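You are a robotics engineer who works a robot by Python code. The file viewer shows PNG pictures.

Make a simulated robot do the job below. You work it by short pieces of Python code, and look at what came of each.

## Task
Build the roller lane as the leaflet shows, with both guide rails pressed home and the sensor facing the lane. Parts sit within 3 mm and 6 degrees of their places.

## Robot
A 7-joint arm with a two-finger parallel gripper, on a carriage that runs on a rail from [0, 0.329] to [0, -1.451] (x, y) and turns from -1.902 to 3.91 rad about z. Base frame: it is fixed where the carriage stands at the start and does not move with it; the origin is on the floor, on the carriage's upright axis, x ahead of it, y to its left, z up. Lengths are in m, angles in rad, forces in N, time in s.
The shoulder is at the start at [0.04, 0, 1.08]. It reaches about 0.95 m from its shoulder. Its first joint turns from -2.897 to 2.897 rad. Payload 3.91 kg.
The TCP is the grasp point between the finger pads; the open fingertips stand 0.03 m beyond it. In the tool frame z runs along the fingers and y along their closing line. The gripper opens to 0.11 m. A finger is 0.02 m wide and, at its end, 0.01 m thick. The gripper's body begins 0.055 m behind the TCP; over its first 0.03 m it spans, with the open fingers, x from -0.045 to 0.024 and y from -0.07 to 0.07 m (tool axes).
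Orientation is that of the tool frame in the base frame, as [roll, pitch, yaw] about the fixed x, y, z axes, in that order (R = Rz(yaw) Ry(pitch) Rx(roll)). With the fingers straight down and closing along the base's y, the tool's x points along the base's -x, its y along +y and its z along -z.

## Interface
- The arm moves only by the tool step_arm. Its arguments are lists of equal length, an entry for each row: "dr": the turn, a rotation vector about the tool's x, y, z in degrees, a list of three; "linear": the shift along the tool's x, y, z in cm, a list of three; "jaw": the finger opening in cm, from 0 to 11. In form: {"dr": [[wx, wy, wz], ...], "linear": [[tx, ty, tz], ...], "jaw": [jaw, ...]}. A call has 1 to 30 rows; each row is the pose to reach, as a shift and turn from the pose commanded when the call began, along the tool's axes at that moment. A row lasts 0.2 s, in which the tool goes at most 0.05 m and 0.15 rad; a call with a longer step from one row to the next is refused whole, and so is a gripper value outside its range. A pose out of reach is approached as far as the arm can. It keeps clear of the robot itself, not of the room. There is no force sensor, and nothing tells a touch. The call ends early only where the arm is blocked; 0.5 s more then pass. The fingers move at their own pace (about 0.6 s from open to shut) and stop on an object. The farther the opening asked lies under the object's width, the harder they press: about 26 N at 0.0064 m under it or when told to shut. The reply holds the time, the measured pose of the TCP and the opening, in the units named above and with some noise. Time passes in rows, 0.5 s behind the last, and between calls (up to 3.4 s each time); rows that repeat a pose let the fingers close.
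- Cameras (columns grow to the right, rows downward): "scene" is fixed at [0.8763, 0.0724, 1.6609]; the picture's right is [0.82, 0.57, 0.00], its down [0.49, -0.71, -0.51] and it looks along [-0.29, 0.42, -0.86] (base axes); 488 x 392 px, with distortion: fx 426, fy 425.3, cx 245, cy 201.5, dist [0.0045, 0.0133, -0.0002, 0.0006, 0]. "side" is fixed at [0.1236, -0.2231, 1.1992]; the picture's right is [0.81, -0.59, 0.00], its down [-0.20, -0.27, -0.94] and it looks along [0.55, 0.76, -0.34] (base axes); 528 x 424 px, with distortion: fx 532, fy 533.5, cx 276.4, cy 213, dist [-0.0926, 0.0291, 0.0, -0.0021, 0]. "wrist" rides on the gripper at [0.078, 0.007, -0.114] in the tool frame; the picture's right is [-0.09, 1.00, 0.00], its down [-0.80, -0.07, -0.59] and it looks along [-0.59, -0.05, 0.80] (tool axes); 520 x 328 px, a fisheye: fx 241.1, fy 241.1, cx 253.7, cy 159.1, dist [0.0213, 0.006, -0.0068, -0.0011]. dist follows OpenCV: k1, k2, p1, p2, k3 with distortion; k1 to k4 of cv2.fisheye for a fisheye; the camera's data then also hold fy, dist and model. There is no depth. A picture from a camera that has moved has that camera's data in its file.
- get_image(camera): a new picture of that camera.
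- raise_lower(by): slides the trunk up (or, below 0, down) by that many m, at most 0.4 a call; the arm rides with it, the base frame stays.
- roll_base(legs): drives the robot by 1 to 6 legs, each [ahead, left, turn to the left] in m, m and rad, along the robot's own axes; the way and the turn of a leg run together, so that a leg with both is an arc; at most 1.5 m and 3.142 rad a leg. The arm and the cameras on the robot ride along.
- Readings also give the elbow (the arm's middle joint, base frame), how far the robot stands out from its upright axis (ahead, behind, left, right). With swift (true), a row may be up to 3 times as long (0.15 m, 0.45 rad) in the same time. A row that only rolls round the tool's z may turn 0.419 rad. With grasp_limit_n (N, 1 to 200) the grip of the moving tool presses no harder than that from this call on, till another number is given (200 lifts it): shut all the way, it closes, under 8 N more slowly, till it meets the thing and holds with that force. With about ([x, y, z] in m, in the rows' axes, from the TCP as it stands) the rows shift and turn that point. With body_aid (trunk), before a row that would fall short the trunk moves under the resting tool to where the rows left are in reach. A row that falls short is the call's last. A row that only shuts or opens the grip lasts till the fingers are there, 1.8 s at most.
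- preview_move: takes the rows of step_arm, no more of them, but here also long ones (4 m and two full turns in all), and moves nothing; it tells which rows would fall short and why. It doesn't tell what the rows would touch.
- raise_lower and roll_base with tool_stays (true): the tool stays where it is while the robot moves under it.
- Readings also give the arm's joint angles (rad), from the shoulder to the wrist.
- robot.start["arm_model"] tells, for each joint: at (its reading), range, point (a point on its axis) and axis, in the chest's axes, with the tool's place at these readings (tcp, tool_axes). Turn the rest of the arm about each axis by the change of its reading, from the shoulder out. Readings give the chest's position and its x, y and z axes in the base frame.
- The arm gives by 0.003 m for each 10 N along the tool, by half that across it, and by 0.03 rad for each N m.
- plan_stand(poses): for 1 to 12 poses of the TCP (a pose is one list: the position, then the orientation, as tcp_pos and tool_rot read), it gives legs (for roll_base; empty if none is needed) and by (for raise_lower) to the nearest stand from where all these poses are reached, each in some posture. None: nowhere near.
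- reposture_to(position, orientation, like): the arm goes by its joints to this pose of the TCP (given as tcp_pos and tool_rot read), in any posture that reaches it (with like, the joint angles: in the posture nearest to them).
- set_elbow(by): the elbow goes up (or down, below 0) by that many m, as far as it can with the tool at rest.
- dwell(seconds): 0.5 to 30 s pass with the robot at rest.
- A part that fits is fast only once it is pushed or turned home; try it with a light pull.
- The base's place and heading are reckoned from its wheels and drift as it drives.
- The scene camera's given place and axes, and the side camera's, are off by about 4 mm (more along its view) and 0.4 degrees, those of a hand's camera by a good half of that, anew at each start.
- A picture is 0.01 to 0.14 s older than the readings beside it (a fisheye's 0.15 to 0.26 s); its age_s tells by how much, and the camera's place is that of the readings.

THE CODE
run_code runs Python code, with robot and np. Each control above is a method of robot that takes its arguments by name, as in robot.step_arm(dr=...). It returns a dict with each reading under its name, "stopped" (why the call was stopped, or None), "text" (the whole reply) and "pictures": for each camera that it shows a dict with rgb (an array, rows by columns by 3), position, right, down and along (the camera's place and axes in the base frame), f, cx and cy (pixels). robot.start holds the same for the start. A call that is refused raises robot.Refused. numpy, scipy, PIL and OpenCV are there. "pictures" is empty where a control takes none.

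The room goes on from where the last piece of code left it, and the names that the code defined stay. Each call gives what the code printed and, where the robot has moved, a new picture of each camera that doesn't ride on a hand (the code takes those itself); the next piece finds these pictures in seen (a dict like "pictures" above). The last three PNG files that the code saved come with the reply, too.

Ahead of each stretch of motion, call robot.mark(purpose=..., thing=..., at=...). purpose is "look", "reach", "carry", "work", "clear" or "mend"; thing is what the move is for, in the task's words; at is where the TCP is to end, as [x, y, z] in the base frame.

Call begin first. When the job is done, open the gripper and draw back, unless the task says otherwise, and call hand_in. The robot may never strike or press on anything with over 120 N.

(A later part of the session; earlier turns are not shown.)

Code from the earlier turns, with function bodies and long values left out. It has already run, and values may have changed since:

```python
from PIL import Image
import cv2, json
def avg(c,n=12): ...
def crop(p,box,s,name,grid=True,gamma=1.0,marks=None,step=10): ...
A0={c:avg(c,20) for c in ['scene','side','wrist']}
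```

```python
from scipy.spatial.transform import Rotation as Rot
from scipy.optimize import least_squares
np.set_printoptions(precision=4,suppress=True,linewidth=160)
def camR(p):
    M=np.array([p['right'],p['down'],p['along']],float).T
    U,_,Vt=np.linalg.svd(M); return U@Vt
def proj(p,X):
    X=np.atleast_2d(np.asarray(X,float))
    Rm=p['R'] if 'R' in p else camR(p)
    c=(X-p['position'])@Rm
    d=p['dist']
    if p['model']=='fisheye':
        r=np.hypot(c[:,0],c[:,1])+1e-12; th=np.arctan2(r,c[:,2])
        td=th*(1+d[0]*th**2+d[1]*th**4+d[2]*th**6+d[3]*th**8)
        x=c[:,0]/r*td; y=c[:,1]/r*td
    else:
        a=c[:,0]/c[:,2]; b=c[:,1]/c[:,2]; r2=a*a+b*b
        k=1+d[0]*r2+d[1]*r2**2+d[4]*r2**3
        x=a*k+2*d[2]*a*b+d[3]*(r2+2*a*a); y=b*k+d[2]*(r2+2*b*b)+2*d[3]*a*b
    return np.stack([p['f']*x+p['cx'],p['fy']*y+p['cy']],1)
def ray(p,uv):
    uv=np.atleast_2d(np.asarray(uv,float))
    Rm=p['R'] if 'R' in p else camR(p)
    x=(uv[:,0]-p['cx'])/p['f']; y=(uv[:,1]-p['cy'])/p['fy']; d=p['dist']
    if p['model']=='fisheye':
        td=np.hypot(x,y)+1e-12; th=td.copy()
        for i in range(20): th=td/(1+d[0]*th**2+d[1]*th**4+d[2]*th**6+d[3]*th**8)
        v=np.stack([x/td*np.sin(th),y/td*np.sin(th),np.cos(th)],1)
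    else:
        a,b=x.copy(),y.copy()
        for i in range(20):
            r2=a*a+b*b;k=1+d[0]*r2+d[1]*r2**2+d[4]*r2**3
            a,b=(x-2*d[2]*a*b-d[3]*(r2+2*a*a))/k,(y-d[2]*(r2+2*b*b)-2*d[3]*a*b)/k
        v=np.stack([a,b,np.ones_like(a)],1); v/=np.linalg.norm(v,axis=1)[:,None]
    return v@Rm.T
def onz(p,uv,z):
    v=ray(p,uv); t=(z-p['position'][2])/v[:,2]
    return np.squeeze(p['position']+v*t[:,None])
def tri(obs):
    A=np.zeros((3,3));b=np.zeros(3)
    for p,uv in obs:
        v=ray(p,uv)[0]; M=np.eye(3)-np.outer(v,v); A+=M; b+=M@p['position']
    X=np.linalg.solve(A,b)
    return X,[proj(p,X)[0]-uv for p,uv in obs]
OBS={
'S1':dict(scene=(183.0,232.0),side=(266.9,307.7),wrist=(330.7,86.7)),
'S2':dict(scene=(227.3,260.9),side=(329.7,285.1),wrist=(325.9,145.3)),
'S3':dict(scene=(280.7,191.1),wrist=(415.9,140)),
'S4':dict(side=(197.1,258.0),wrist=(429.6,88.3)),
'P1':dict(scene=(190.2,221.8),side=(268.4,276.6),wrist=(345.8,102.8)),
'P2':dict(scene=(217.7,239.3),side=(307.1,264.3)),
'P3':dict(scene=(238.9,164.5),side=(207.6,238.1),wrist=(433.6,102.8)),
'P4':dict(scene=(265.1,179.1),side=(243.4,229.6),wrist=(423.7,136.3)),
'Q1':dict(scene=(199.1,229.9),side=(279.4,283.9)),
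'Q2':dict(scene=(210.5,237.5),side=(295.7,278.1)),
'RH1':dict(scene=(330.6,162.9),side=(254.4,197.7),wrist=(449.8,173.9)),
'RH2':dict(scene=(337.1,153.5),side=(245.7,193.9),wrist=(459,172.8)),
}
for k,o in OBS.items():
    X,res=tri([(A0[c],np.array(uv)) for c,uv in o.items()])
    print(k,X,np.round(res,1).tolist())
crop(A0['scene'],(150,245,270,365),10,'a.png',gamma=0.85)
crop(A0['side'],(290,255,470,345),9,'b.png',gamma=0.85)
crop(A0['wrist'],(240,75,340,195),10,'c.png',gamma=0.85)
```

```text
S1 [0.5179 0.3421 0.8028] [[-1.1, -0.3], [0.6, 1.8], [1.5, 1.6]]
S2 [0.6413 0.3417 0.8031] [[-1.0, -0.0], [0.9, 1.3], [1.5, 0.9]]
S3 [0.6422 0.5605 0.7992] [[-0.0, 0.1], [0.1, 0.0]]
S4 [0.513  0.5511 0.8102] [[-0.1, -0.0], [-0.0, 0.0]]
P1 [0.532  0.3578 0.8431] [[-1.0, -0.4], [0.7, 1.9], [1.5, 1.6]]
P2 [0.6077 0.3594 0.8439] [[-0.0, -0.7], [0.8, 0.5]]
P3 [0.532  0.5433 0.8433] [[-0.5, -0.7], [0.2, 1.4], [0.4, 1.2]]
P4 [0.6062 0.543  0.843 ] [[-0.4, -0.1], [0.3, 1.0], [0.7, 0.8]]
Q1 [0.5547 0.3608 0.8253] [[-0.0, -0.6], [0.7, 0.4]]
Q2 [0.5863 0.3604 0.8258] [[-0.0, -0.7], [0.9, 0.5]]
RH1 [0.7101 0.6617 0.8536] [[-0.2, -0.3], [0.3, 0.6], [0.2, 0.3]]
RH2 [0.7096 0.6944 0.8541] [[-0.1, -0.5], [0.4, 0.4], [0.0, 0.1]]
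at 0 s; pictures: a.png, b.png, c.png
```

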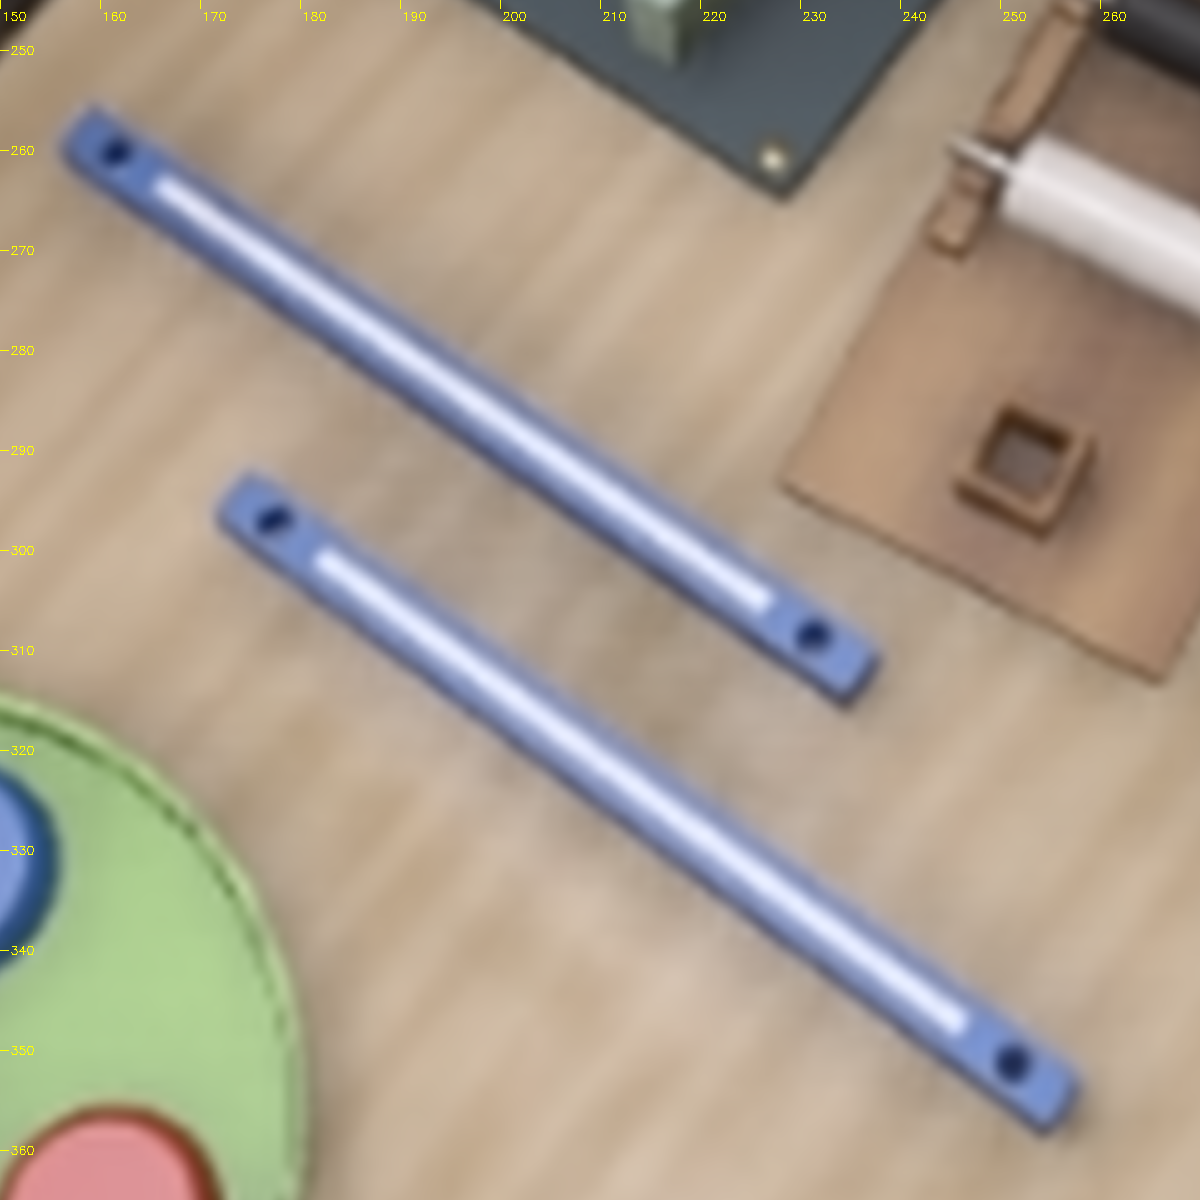

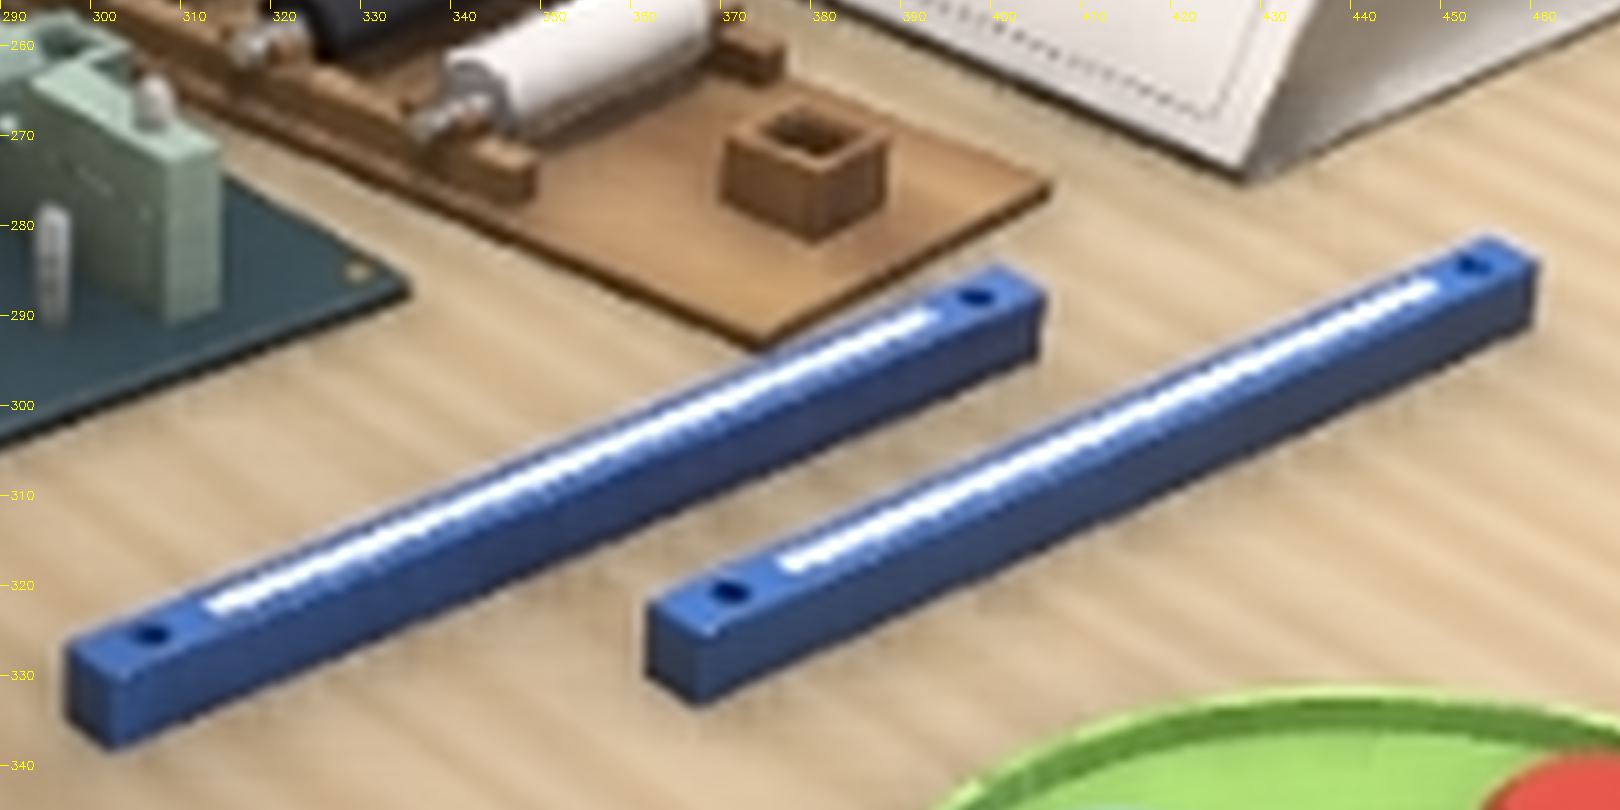

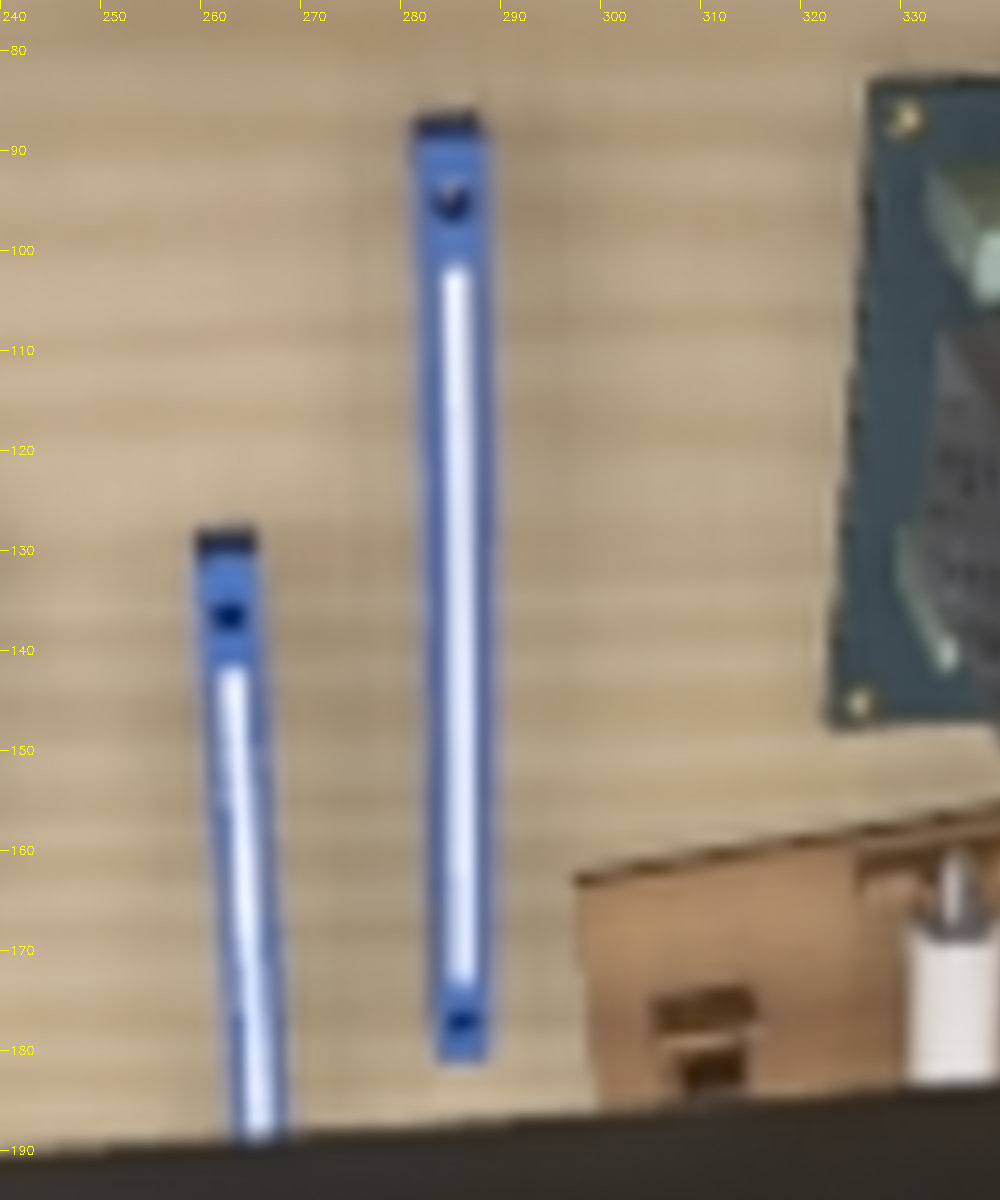

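```python
crop(A0['side'],(235,185,325,270),17,'a.png',gamma=0.85)
crop(A0['side'],(280,230,395,300),14,'b.png',gamma=0.85)
crop(A0['side'],(190,225,300,318),15,'c.png',gamma=0.85)
```

```text
at 0 s; pictures: a.png, b.png, c.png
```

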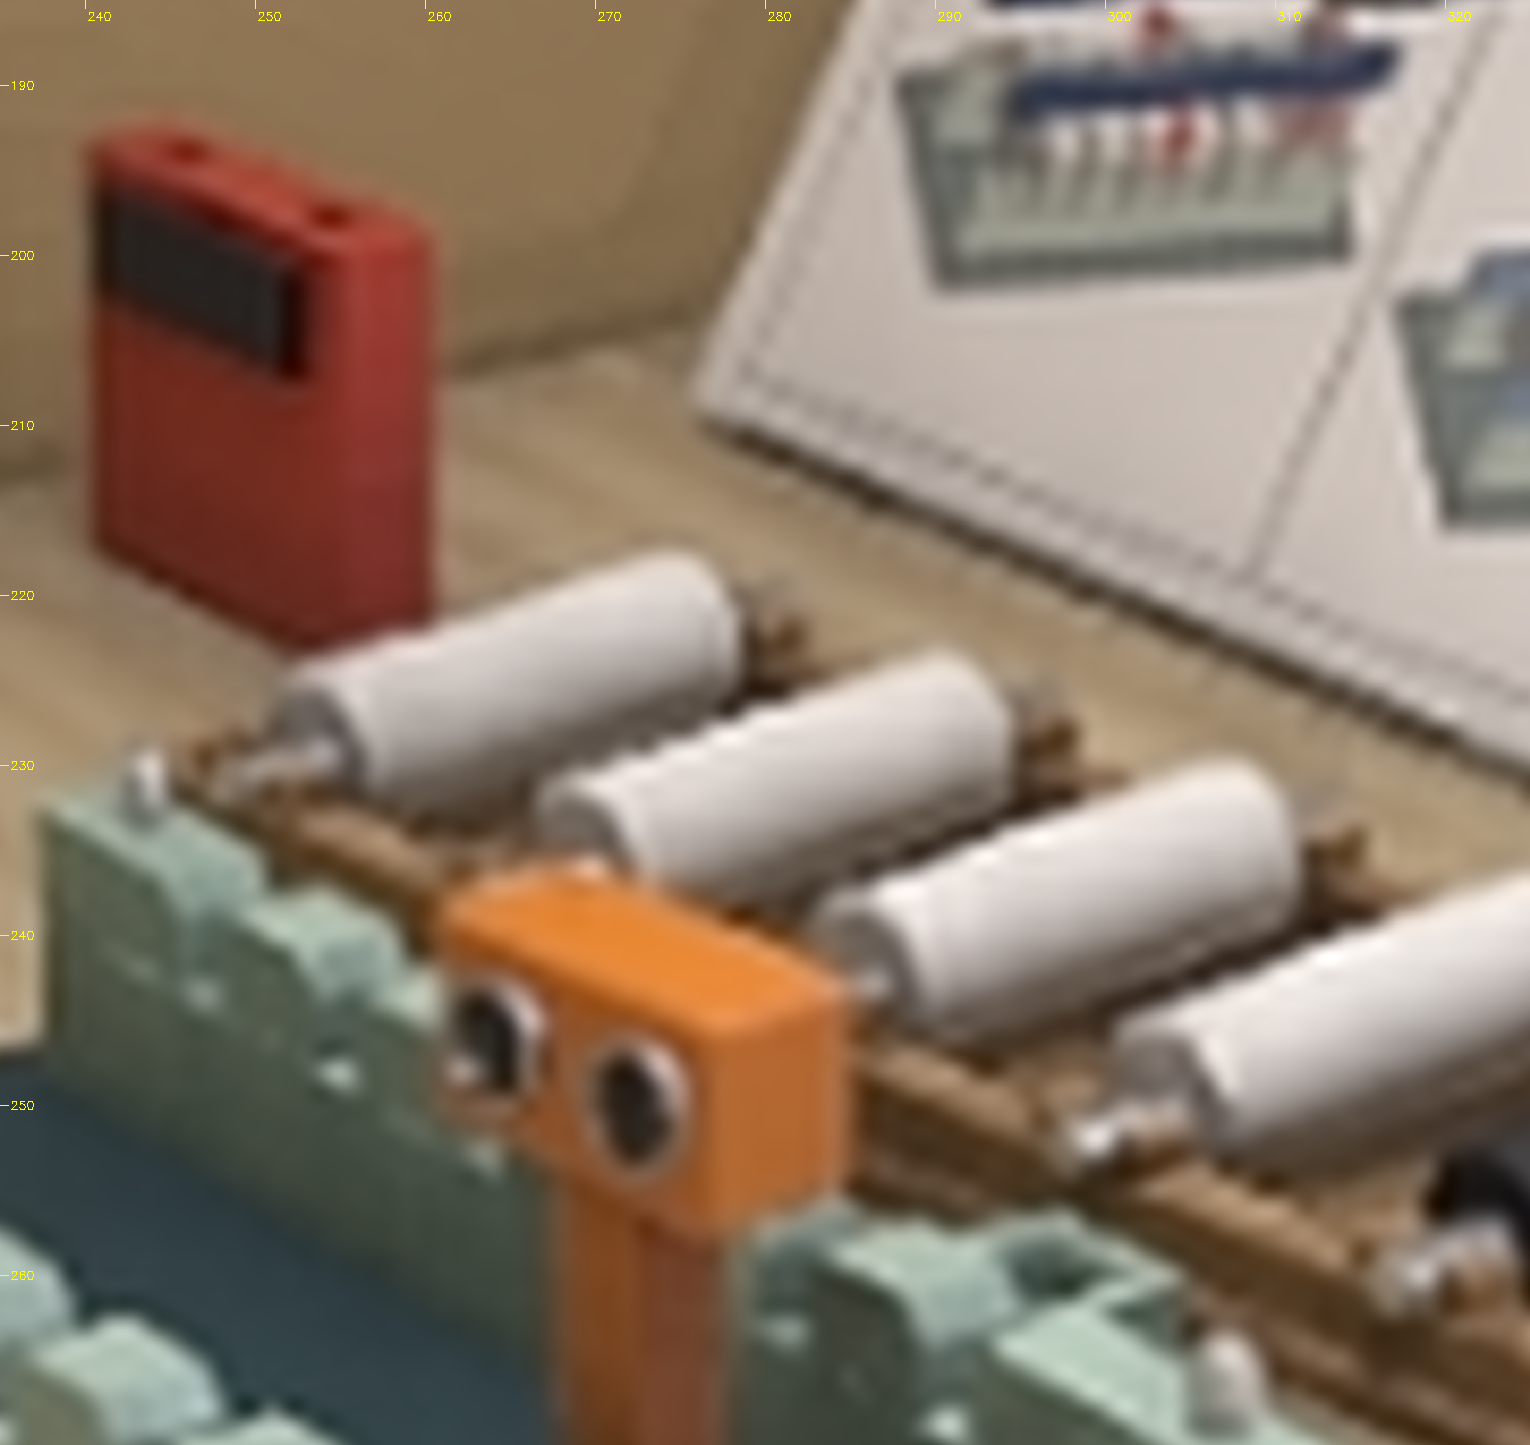

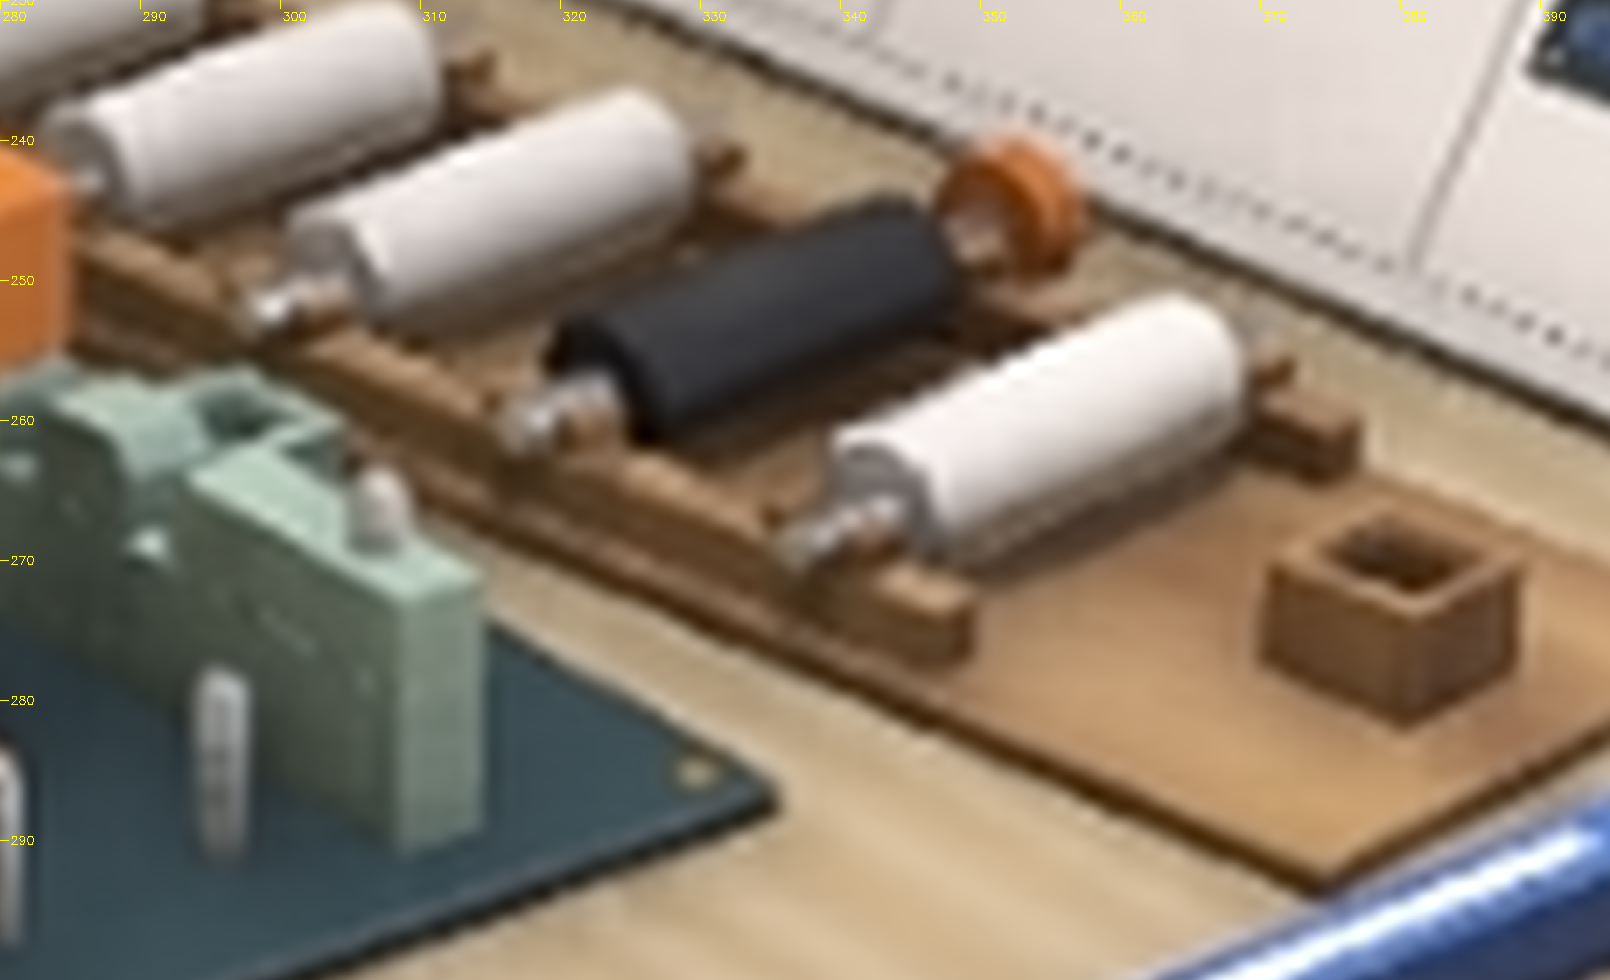

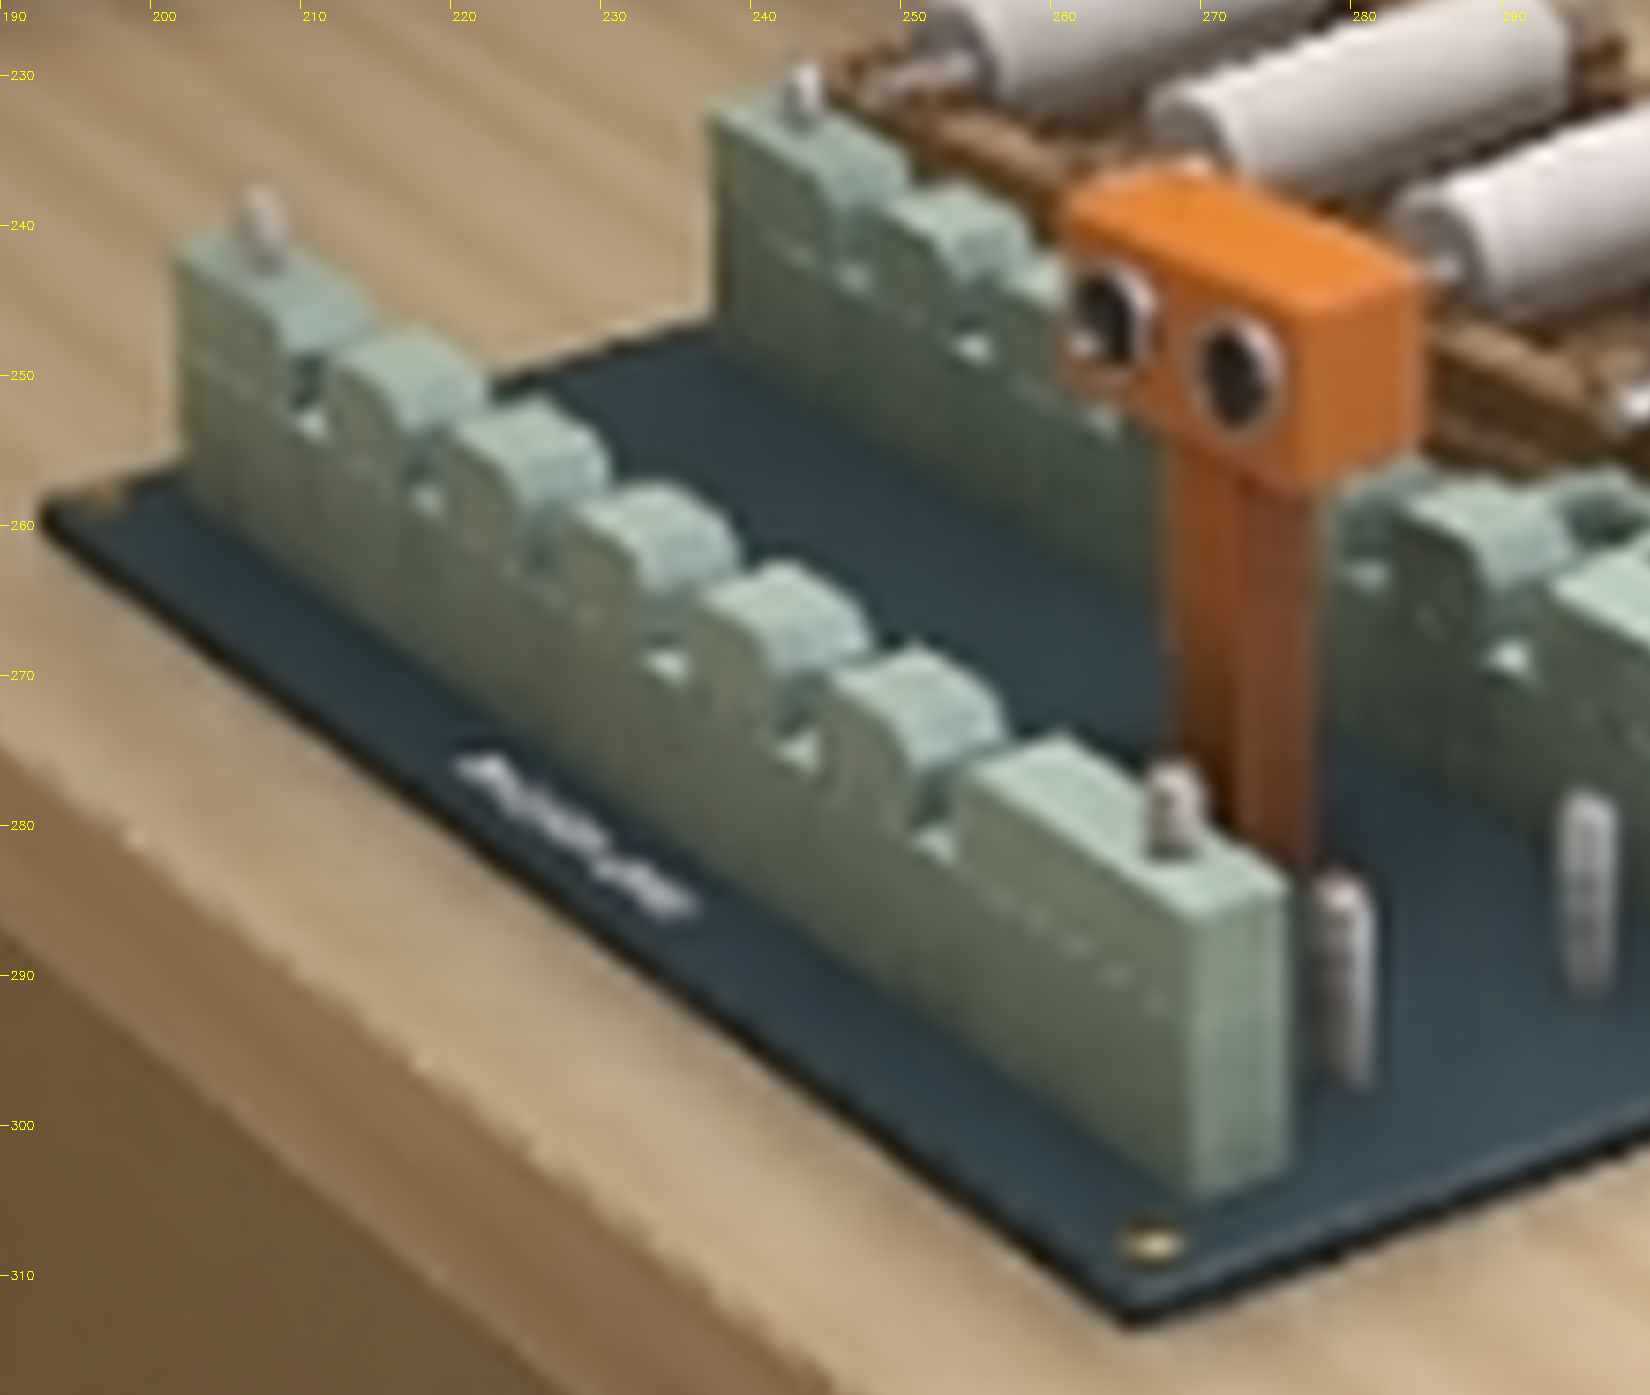

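```python
def Rz(a): c,s=np.cos(a),np.sin(a); return np.array([[c,-s,0],[s,c,0],[0,0,1]])
def rv(v): return cv2.Rodrigues(np.asarray(v,float))[0]
def Rrpy(r): return Rot.from_euler('xyz',r).as_matrix()
PRI={}  # name:(mean,sigma)
def par(**k):
    for n,v in k.items(): PRI[n]=v
for c,sp,sr in[('scene',.004,.007),('side',.004,.007),('wrist',.0025,.004)]:
    for i in range(3):
        PRI[f'{c}_t{i}']=(0,sp*(1.6 if i==2 else 1)); PRI[f'{c}_r{i}']=(0,sr)
VIEWS={}
def addview(name,p,cam,sp=.0004,sr=.0012):
    q=dict(p); q['R0']=camR(p); q['cam']=cam; q['pos0']=np.array(p['position']); VIEWS[name]=q
    if cam=='wrist':
        for i in range(3): PRI[f'{name}_t{i}']=(0,sp); PRI[f'{name}_r{i}']=(0,sr)
def cam(P,name):
    q=VIEWS[name] if isinstance(name,str) else name
    c=q['cam']; t=np.array([P[f'{c}_t{i}'] for i in range(3)]); r=np.array([P[f'{c}_r{i}'] for i in range(3)])
    if c=='wrist' and isinstance(name,str):
        t=t+[P.get(f'{name}_t{i}',0) for i in range(3)]; r=r+[P.get(f'{name}_r{i}',0) for i in range(3)]
    o=dict(q); o['R']=q['R0']@rv(r); o['position']=q['pos0']+q['R0']@t
    return o
addview('scene0',A0['scene'],'scene');addview('side0',A0['side'],'side');addview('w0',A0['wrist'],'wrist')
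par(zt=(.798,.02),px=(.5695,.02),py=(.451,.02),pa=(0,.1),hp=(.004,.002),wx=(.0375,.005),ww=(.007,.003),hw=(.038,.01),wl=(.106,.01),pl=(.092,.01),hpin=(.046,.01),
    qx=(.016,.005),qy=(-.091,.01),hq=(.028,.01),sx=(.066,.01),sy=(-.02,.02),so=(.012,.005),hs=(.028,.02),
    scx0=(-.052,.01),scx1=(.072,.01),scy=(.109,.01),hsc=(.005,.001),
    rAx=(.61,.05),rAy=(.27,.05),rAa=(0,.2),rBx=(.68,.05),rBy=(.22,.05),rBa=(0,.2),rl=(.106,.01),rw=(.007,.003),rh=(.014,.005),
    ex=(.71,.02),ey=(.678,.02),ea=(np.pi/2,.2),eh=(.056,.01),el=(.026,.01),ew=(.007,.003),
    tx=(.72,.03),ty=(.31,.03),ta=(0,.3),to=(.012,.005),th=(.018,.01),
    nx=(.565,.03),ny=(.40,.03),na=(0,.3),nh=(.09,.03),nl=(.02,.01),nw=(.009,.005),nhh=(.02,.01))
def fr(P,x,y,a,v): 
    v=np.asarray(v,float); return v@Rz(P[a]).T+[P[x],P[y],P['zt']]
def PL(P,*v): return fr(P,'px','py','pa',v)
def ob(x,y,a): return lambda P,*v: fr(P,x,y,a,v)
RA=ob('rAx','rAy','rAa');RB=ob('rBx','rBy','rBa');ES=ob('ex','ey','ea');TS=ob('tx','ty','ta');SN=ob('nx','ny','na')
PTS={
'S1':lambda P:PL(P,P['scx0'],-P['scy'],P['hsc']),'S2':lambda P:PL(P,P['scx1'],-P['scy'],P['hsc']),
'S3':lambda P:PL(P,P['scx1'],P['scy'],P['hsc']),'S4':lambda P:PL(P,P['scx0'],P['scy'],P['hsc']),
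'P1':lambda P:PL(P,-P['wx'],-P['pl'],P['hpin']),'P2':lambda P:PL(P,P['wx'],-P['pl'],P['hpin']),
'P3':lambda P:PL(P,-P['wx'],P['pl'],P['hpin']),'P4':lambda P:PL(P,P['wx'],P['pl'],P['hpin']),
'Q1':lambda P:PL(P,-P['qx'],P['qy'],P['hq']),'Q2':lambda P:PL(P,P['qx'],P['qy'],P['hq']),
'RH1':lambda P:ES(P,-P['qx'],0,P['eh']),'RH2':lambda P:ES(P,P['qx'],0,P['eh']),
'A1':lambda P:RA(P,-P['pl'],0,P['rh']),'A2':lambda P:RA(P,P['pl'],0,P['rh']),
'B1':lambda P:RB(P,-P['pl'],0,P['rh']),'B2':lambda P:RB(P,P['pl'],0,P['rh']),
}
sg={'m':-1,'p':1}
for a in 'mp':
  for b in 'mp':
    for w in 'mp':
        PTS[f'W{w}{a}{b}t']=lambda P,w=w,a=a,b=b:PL(P,sg[w]*P['wx']+sg[a]*P['ww'],sg[b]*P['wl'],P['hw'])
        PTS[f'W{w}{a}{b}b']=lambda P,w=w,a=a,b=b:PL(P,sg[w]*P['wx']+sg[a]*P['ww'],sg[b]*P['wl'],P['hp'])
    PTS[f'K{a}{b}']=lambda P,a=a,b=b:PL(P,P['sx']+sg[a]*P['so'],P['sy']+sg[b]*P['so'],P['hs'])
    PTS[f'T{a}{b}']=lambda P,a=a,b=b:TS(P,sg[a]*P['to'],sg[b]*P['to'],P['th'])
    PTS[f'N{a}{b}']=lambda P,a=a,b=b:SN(P,sg[a]*P['nw'],sg[b]*P['nl'],P['nh'])
    PTS[f'N{a}{b}b']=lambda P,a=a,b=b:SN(P,sg[a]*P['nw'],sg[b]*P['nl'],P['nh']-P['nhh'])
    for nm,F in(('A',RA),('B',RB)):
        PTS[f'{nm}{a}{b}t']=lambda P,a=a,b=b,F=F:F(P,sg[a]*P['rl'],sg[b]*P['rw'],P['rh'])
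        PTS[f'{nm}{a}{b}b']=lambda P,a=a,b=b,F=F:F(P,sg[a]*P['rl'],sg[b]*P['rw'],0)
    PTS[f'E{a}{b}t']=lambda P,a=a,b=b:ES(P,sg[a]*P['el'],sg[b]*P['ew'],P['eh'])
    PTS[f'E{a}{b}b']=lambda P,a=a,b=b:ES(P,sg[a]*P['el'],sg[b]*P['ew'],0)
O=[]
def add(view,d,s=.4):
    for k,uv in d.items(): O.append((view,k,np.array(uv,float),s))
for k,o in OBS.items():
    for c,uv in o.items(): O.append(({'scene':'scene0','side':'side0','wrist':'w0'}[c],k,np.array(uv),.45))
add('scene0',dict(A1=(161.6,260.2),A2=(231.4,308.5),B1=(177.4,297.0),B2=(251.3,351.3)),.2)
add('side0',dict(A1=(306.8,325.6),A2=(398.4,288.0),B1=(371.1,320.8),B2=(453.6,284.5)),.2)
add('w0',dict(A1=(285.2,95.2),A2=(286.1,177.2),B1=(262.9,136.5)),.25)
add('side0',dict(Wmmmt=(269.3,285.8),Wmpmt=(275.8,283.7),Wmmmb=(269.7,304.8),Wmpmb=(275.8,302.7),Wmmpt=(201.3,242.2),Wpmmt=(308.7,273.1),Wppmt=(314.4,271.2),Wpmmb=(308.6,291.3),Wppmb=(314.4,289.3),Wpmpt=(237.1,232.5),
   Kpp=(297.5,256.0),Kpm=(304.5,260.0),Kmp=(292.3,258.5),
   Tmm=(381.0,274.0),Tpm=(389.0,270.0),Tmp=(370.0,270.3),Tpp=(378.9,266.0),
   Nmm=(277.0,246.0),Npm=(285.2,243.0),Nmp=(260.6,238.7),Npp=(268.5,235.6),Nmmb=(276.8,258.0),Npmb=(285,255),
   Ammt=(302.6,330.3),Ampt=(297.2,326.6),Ammb=(302.4,338.6),Ampb=(297.1,334.8),Apmt=(406.2,287.7),Apmb=(405.4,294.8),
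   Bmmt=(368.0,325.6),Bmpt=(361.8,322),Bmmb=(367.5,333.7),Bmpb=(361.5,330),Bpmt=(461,283.9),Bpmb=(460.2,291),
   Ept=(0,0)) ,.45); O.pop()
add('side0',dict(Eppt=(240.0,193.3),Emmt=(260.5,198.6),Eppb=(240.4,217.3)),.5)
add('scene0',dict(Wmmmt=(185.3,225.9),Wmpmt=(190.2,228.6),Wpmmt=(212.3,243.2),Wppmt=(217.3,246.4),Kmp=(244.1,222.3),Kpp=(252.1,227.5),Kpm=(245.9,234.7),Kmm=(238.2,229.5),
   Tmm=(245.4,292.8),Tpm=(254.2,297.5),Tpp=(259.3,288.5),Tmp=(250.6,284.0),
   Nmm=(207.9,213.8),Npm=(215.2,217.8),Nmp=(218.4,199.0),Npp=(225.5,202.8),Eppt=(337.3,148.5),Epmt=(341.9,151.3),Emmb=(326.3,180.9),Empb=(321.8,178.2)),.45)
add('w0',dict(Wmmmt=(337.5,98),Wmpmt=(337.2,105),Npp=(382.5,136.8),Nmp=(385.8,127.2),Eppb=(451,156.2),Empb=(435,158)),.6)
EXTRA=[]
def solve(P0=None,show=True,thr=1.0):
    names=list(PRI); mu=np.array([PRI[n][0] for n in names],float); sd=np.array([PRI[n][1] for n in names],float)
    x0=np.array([((P0 or {}).get(n,PRI[n][0])-PRI[n][0])/PRI[n][1] for n in names])
    byv={}
    for o in O: byv.setdefault(o[0],[]).append(o)
    keys=set(o[1] for o in O)
    def f(x,ret=False):
        P=dict(zip(names,mu+x*sd)); r=[];out=[]
        X={k:PTS[k](P) for k in keys}
        for v,l in byv.items():
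            e=proj(cam(P,v),[X[o[1]] for o in l])-[o[2] for o in l]
            if ret: out+=[(v,o[1],ee) for o,ee in zip(l,e)]
            e=(e/np.array([o[3] for o in l])[:,None]).ravel()
            r.append(e/(1+(e/2.5)**2)**.25)
        for g in EXTRA: r.append(np.ravel(g(P)))
        if ret: return P,out
        return np.concatenate(r+[x])
    s=least_squares(f,x0,method='lm',xtol=1e-6,ftol=1e-6)
    P,out=f(s.x,True); C=np.linalg.inv(s.jac.T@s.jac); SD=dict(zip(names,np.sqrt(np.diag(C))*sd))
    if show:
        print('rms',np.sqrt(np.mean([e@e/2 for _,_,e in out])),[(v,k,np.round(e,1).tolist()) for v,k,e in out if np.abs(e).max()>thr])
    return P,SD
def showP(P,SD,names=None):
    print('; '.join(f'{n}={P[n]*1000:.1f}±{SD[n]*1000:.1f}' for n in (names or P) if not (n[0]=='w' and n[1].isdigit())))
P,SD=solve(); showP(P,SD)
```

```text
rms 0.3961739979964986 [('side0', 'Kmp', [-4.4, 0.2]), ('w0', 'Npp', [1.8, -0.6])]
scene_t0=-1.9±3.3; scene_r0=-1.4±3.5; scene_t1=-1.0±3.2; scene_r1=-5.4±3.7; scene_t2=-2.1±4.5; scene_r2=1.5±3.0; side_t0=0.4±2.7; side_r0=0.2±1.7; side_t1=1.4±2.8; side_r1=1.3±3.0; side_t2=-2.2±4.0; side_r2=-0.6±1.7; wrist_t0=1.1±2.1; wrist_r0=-1.2±3.0; wrist_t1=0.6±2.1; wrist_r1=-1.2±2.8; wrist_t2=1.5±2.8; wrist_r2=-1.5±2.7; zt=801.0±3.9; px=566.4±2.8; py=445.2±3.1; pa=0.1±3.4; hp=5.4±0.5; wx=36.9±0.3; ww=6.0±0.2; hw=36.8±0.5; wl=103.1±0.8; pl=91.8±0.6; hpin=45.4±0.6; qx=16.0±0.4; qy=-90.8±0.9; hq=27.3±0.7; sx=64.5±0.7; sy=-29.8±0.7; so=10.2±0.4; hs=23.8±0.7; scx0=-51.0±0.6; scx1=71.6±0.7; scy=107.7±0.9; hsc=5.5±0.5; rAx=615.9±2.8; rAy=255.9±2.4; rAa=-0.3±3.5; rBx=695.2±3.1; rBy=211.7±2.4; rBa=-9.4±3.5; rl=103.5±0.8; rw=5.8±0.2; rh=13.0±0.3; ex=705.8±3.7; ey=670.5±4.6; ea=1580.3±14.3; eh=55.6±0.8; el=28.7±0.6; ew=6.5±0.4; tx=722.2±3.3; ty=309.7±2.7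; ta=97.9±22.8; to=10.7±0.3; th=18.7±0.6; nx=569.9±2.8; ny=398.7±2.8; na=72.9±14.9; nh=78.0±0.8; nl=20.2±0.4; nw=8.7±0.3; nhh=19.9±0.7
at 0 s; pictures: none, as the robot has not moved
```

```python
O[:]=[o for o in O if not (o[1]=='Kmp' and o[0]=='side0') and not(o[1]=='Npp' and o[0]=='w0')]
P,SD=solve(P,show=False)
SC,SI,W0=cam(P,'scene0'),cam(P,'side0'),cam(P,'w0')
near={6:((245.9,259.6),(336.8,269.2)),5:((255.1,242.4),(317.7,260.2)),4:((265,225.3),(299.3,252)),1:((290.8,179.8),(248.3,231))}
for k,(a,b) in near.items(): print(k,tri([(SC,np.array(a)),(SI,np.array(b))]))
ends={6:((245.9,259.6),(283.8,278.3)),5:((255.1,242.4),(296.5,261.9)),4:((265,225.3),(301.9,242.5)),3:((273.8,210),(310.1,225.8)),2:((282.3,193.9),(318.8,210)),1:((290.8,179.8),(326.3,194.3))}
for k,e in ends.items():
    X=onz(SC,e,P['zt']+.016); d=X[1]-X[0]; print(k,X.mean(0),np.linalg.norm(d),np.arctan2(d[1],d[0]))
# rectified views of wall side (side cam) and top
def rect(p,o,ex,ey,w,h,res=.0002,gamma=.8):
    u,v=np.meshgrid(np.arange(w[0],w[1],res),np.arange(h[0],h[1],res))
    X=np.asarray(o)+u[...,None]*np.asarray(ex)+v[...,None]*np.asarray(ey)
    uv=proj(p,X.reshape(-1,3)).reshape(u.shape+(2,)).astype(np.float32)
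    im=p['f32'] if 'f32' in p else p['rgb']
    im=((im/255.)**gamma*255).astype(np.float32)
    o=np.ascontiguousarray(np.clip(cv2.remap(im,uv[...,0],uv[...,1],cv2.INTER_LANCZOS4),0,255).astype(np.uint8))
    for t in np.arange(np.ceil(w[0]*100-1e-6),w[1]*100):
        X_=int(round((t/100-w[0])/res)); cv2.line(o,(X_,0),(X_,8),(255,255,0),1); cv2.putText(o,f'{t*10:.0f}',(X_+2,20),0,.38,(255,255,0),1)
    for t in np.arange(np.ceil(h[0]*100-1e-6),h[1]*100):
        Y_=int(round((t/100-h[0])/res)); cv2.line(o,(0,Y_),(8,Y_),(255,255,0),1); cv2.putText(o,f'{t*10:.0f}',(10,Y_+4),0,.38,(255,255,0),1)
    return o
Rp=Rz(P['pa'])
a=rect(SI,PL(P,-P['wx']-P['ww'],0,0),Rp[:,1],[0,0,-1],(-.12,.12),(-.055,.005),.00016)
b=rect(W0,PL(P,0,0,P['hw']),Rp[:,1],Rp[:,0],(-.12,.12),(-.06,.06),.00016)
Image.fromarray(np.vstack([a,b])).save('a.png')
c=rect(SC,PL(P,0,0,P['hw']),Rp[:,1],Rp[:,0],(-.12,.12),(-.06,.1),.00016)
Image.fromarray(c).save('b.png')
c=rect(SC,[.7,.48,P['zt']+.016],[0,1,0],[1,0,0],(-.2,.16),(-.07,.1),.00022)
Image.fromarray(c).save('c.png')
```

```text
6 (array([0.6719, 0.3592, 0.8165]), [array([-0.0002, -0.0194]), array([0.022 , 0.0118])])
5 (array([0.6664, 0.4024, 0.8186]), [array([0.0091, 0.2383]), array([-0.2644, -0.1498])])
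4 (array([0.6618, 0.4485, 0.8191]), [array([0.0381, 0.6287]), array([-0.6806, -0.4073])])
1 (array([0.6448, 0.5854, 0.8186]), [array([0.0227, 0.1929]), array([-0.1963, -0.1326])])
6 [0.7164 0.3642 0.8171] 0.08928689336261621 0.11662775481710919
5 [0.7146 0.4096 0.8171] 0.09858520900703596 0.12392186320461629
4 [0.705  0.4559 0.8171] 0.08987697870811973 0.11598479134290726
3 [0.6995 0.5007 0.8171] 0.08911799608895374 0.13326235084289778
2 [0.6939 0.5474 0.8171] 0.09178006948710599 0.11598529532633631
1 [0.6885 0.5929 0.8171] 0.08983407972295089 0.13728451928889374
at 0 s; pictures: a.png, b.png, c.png
```

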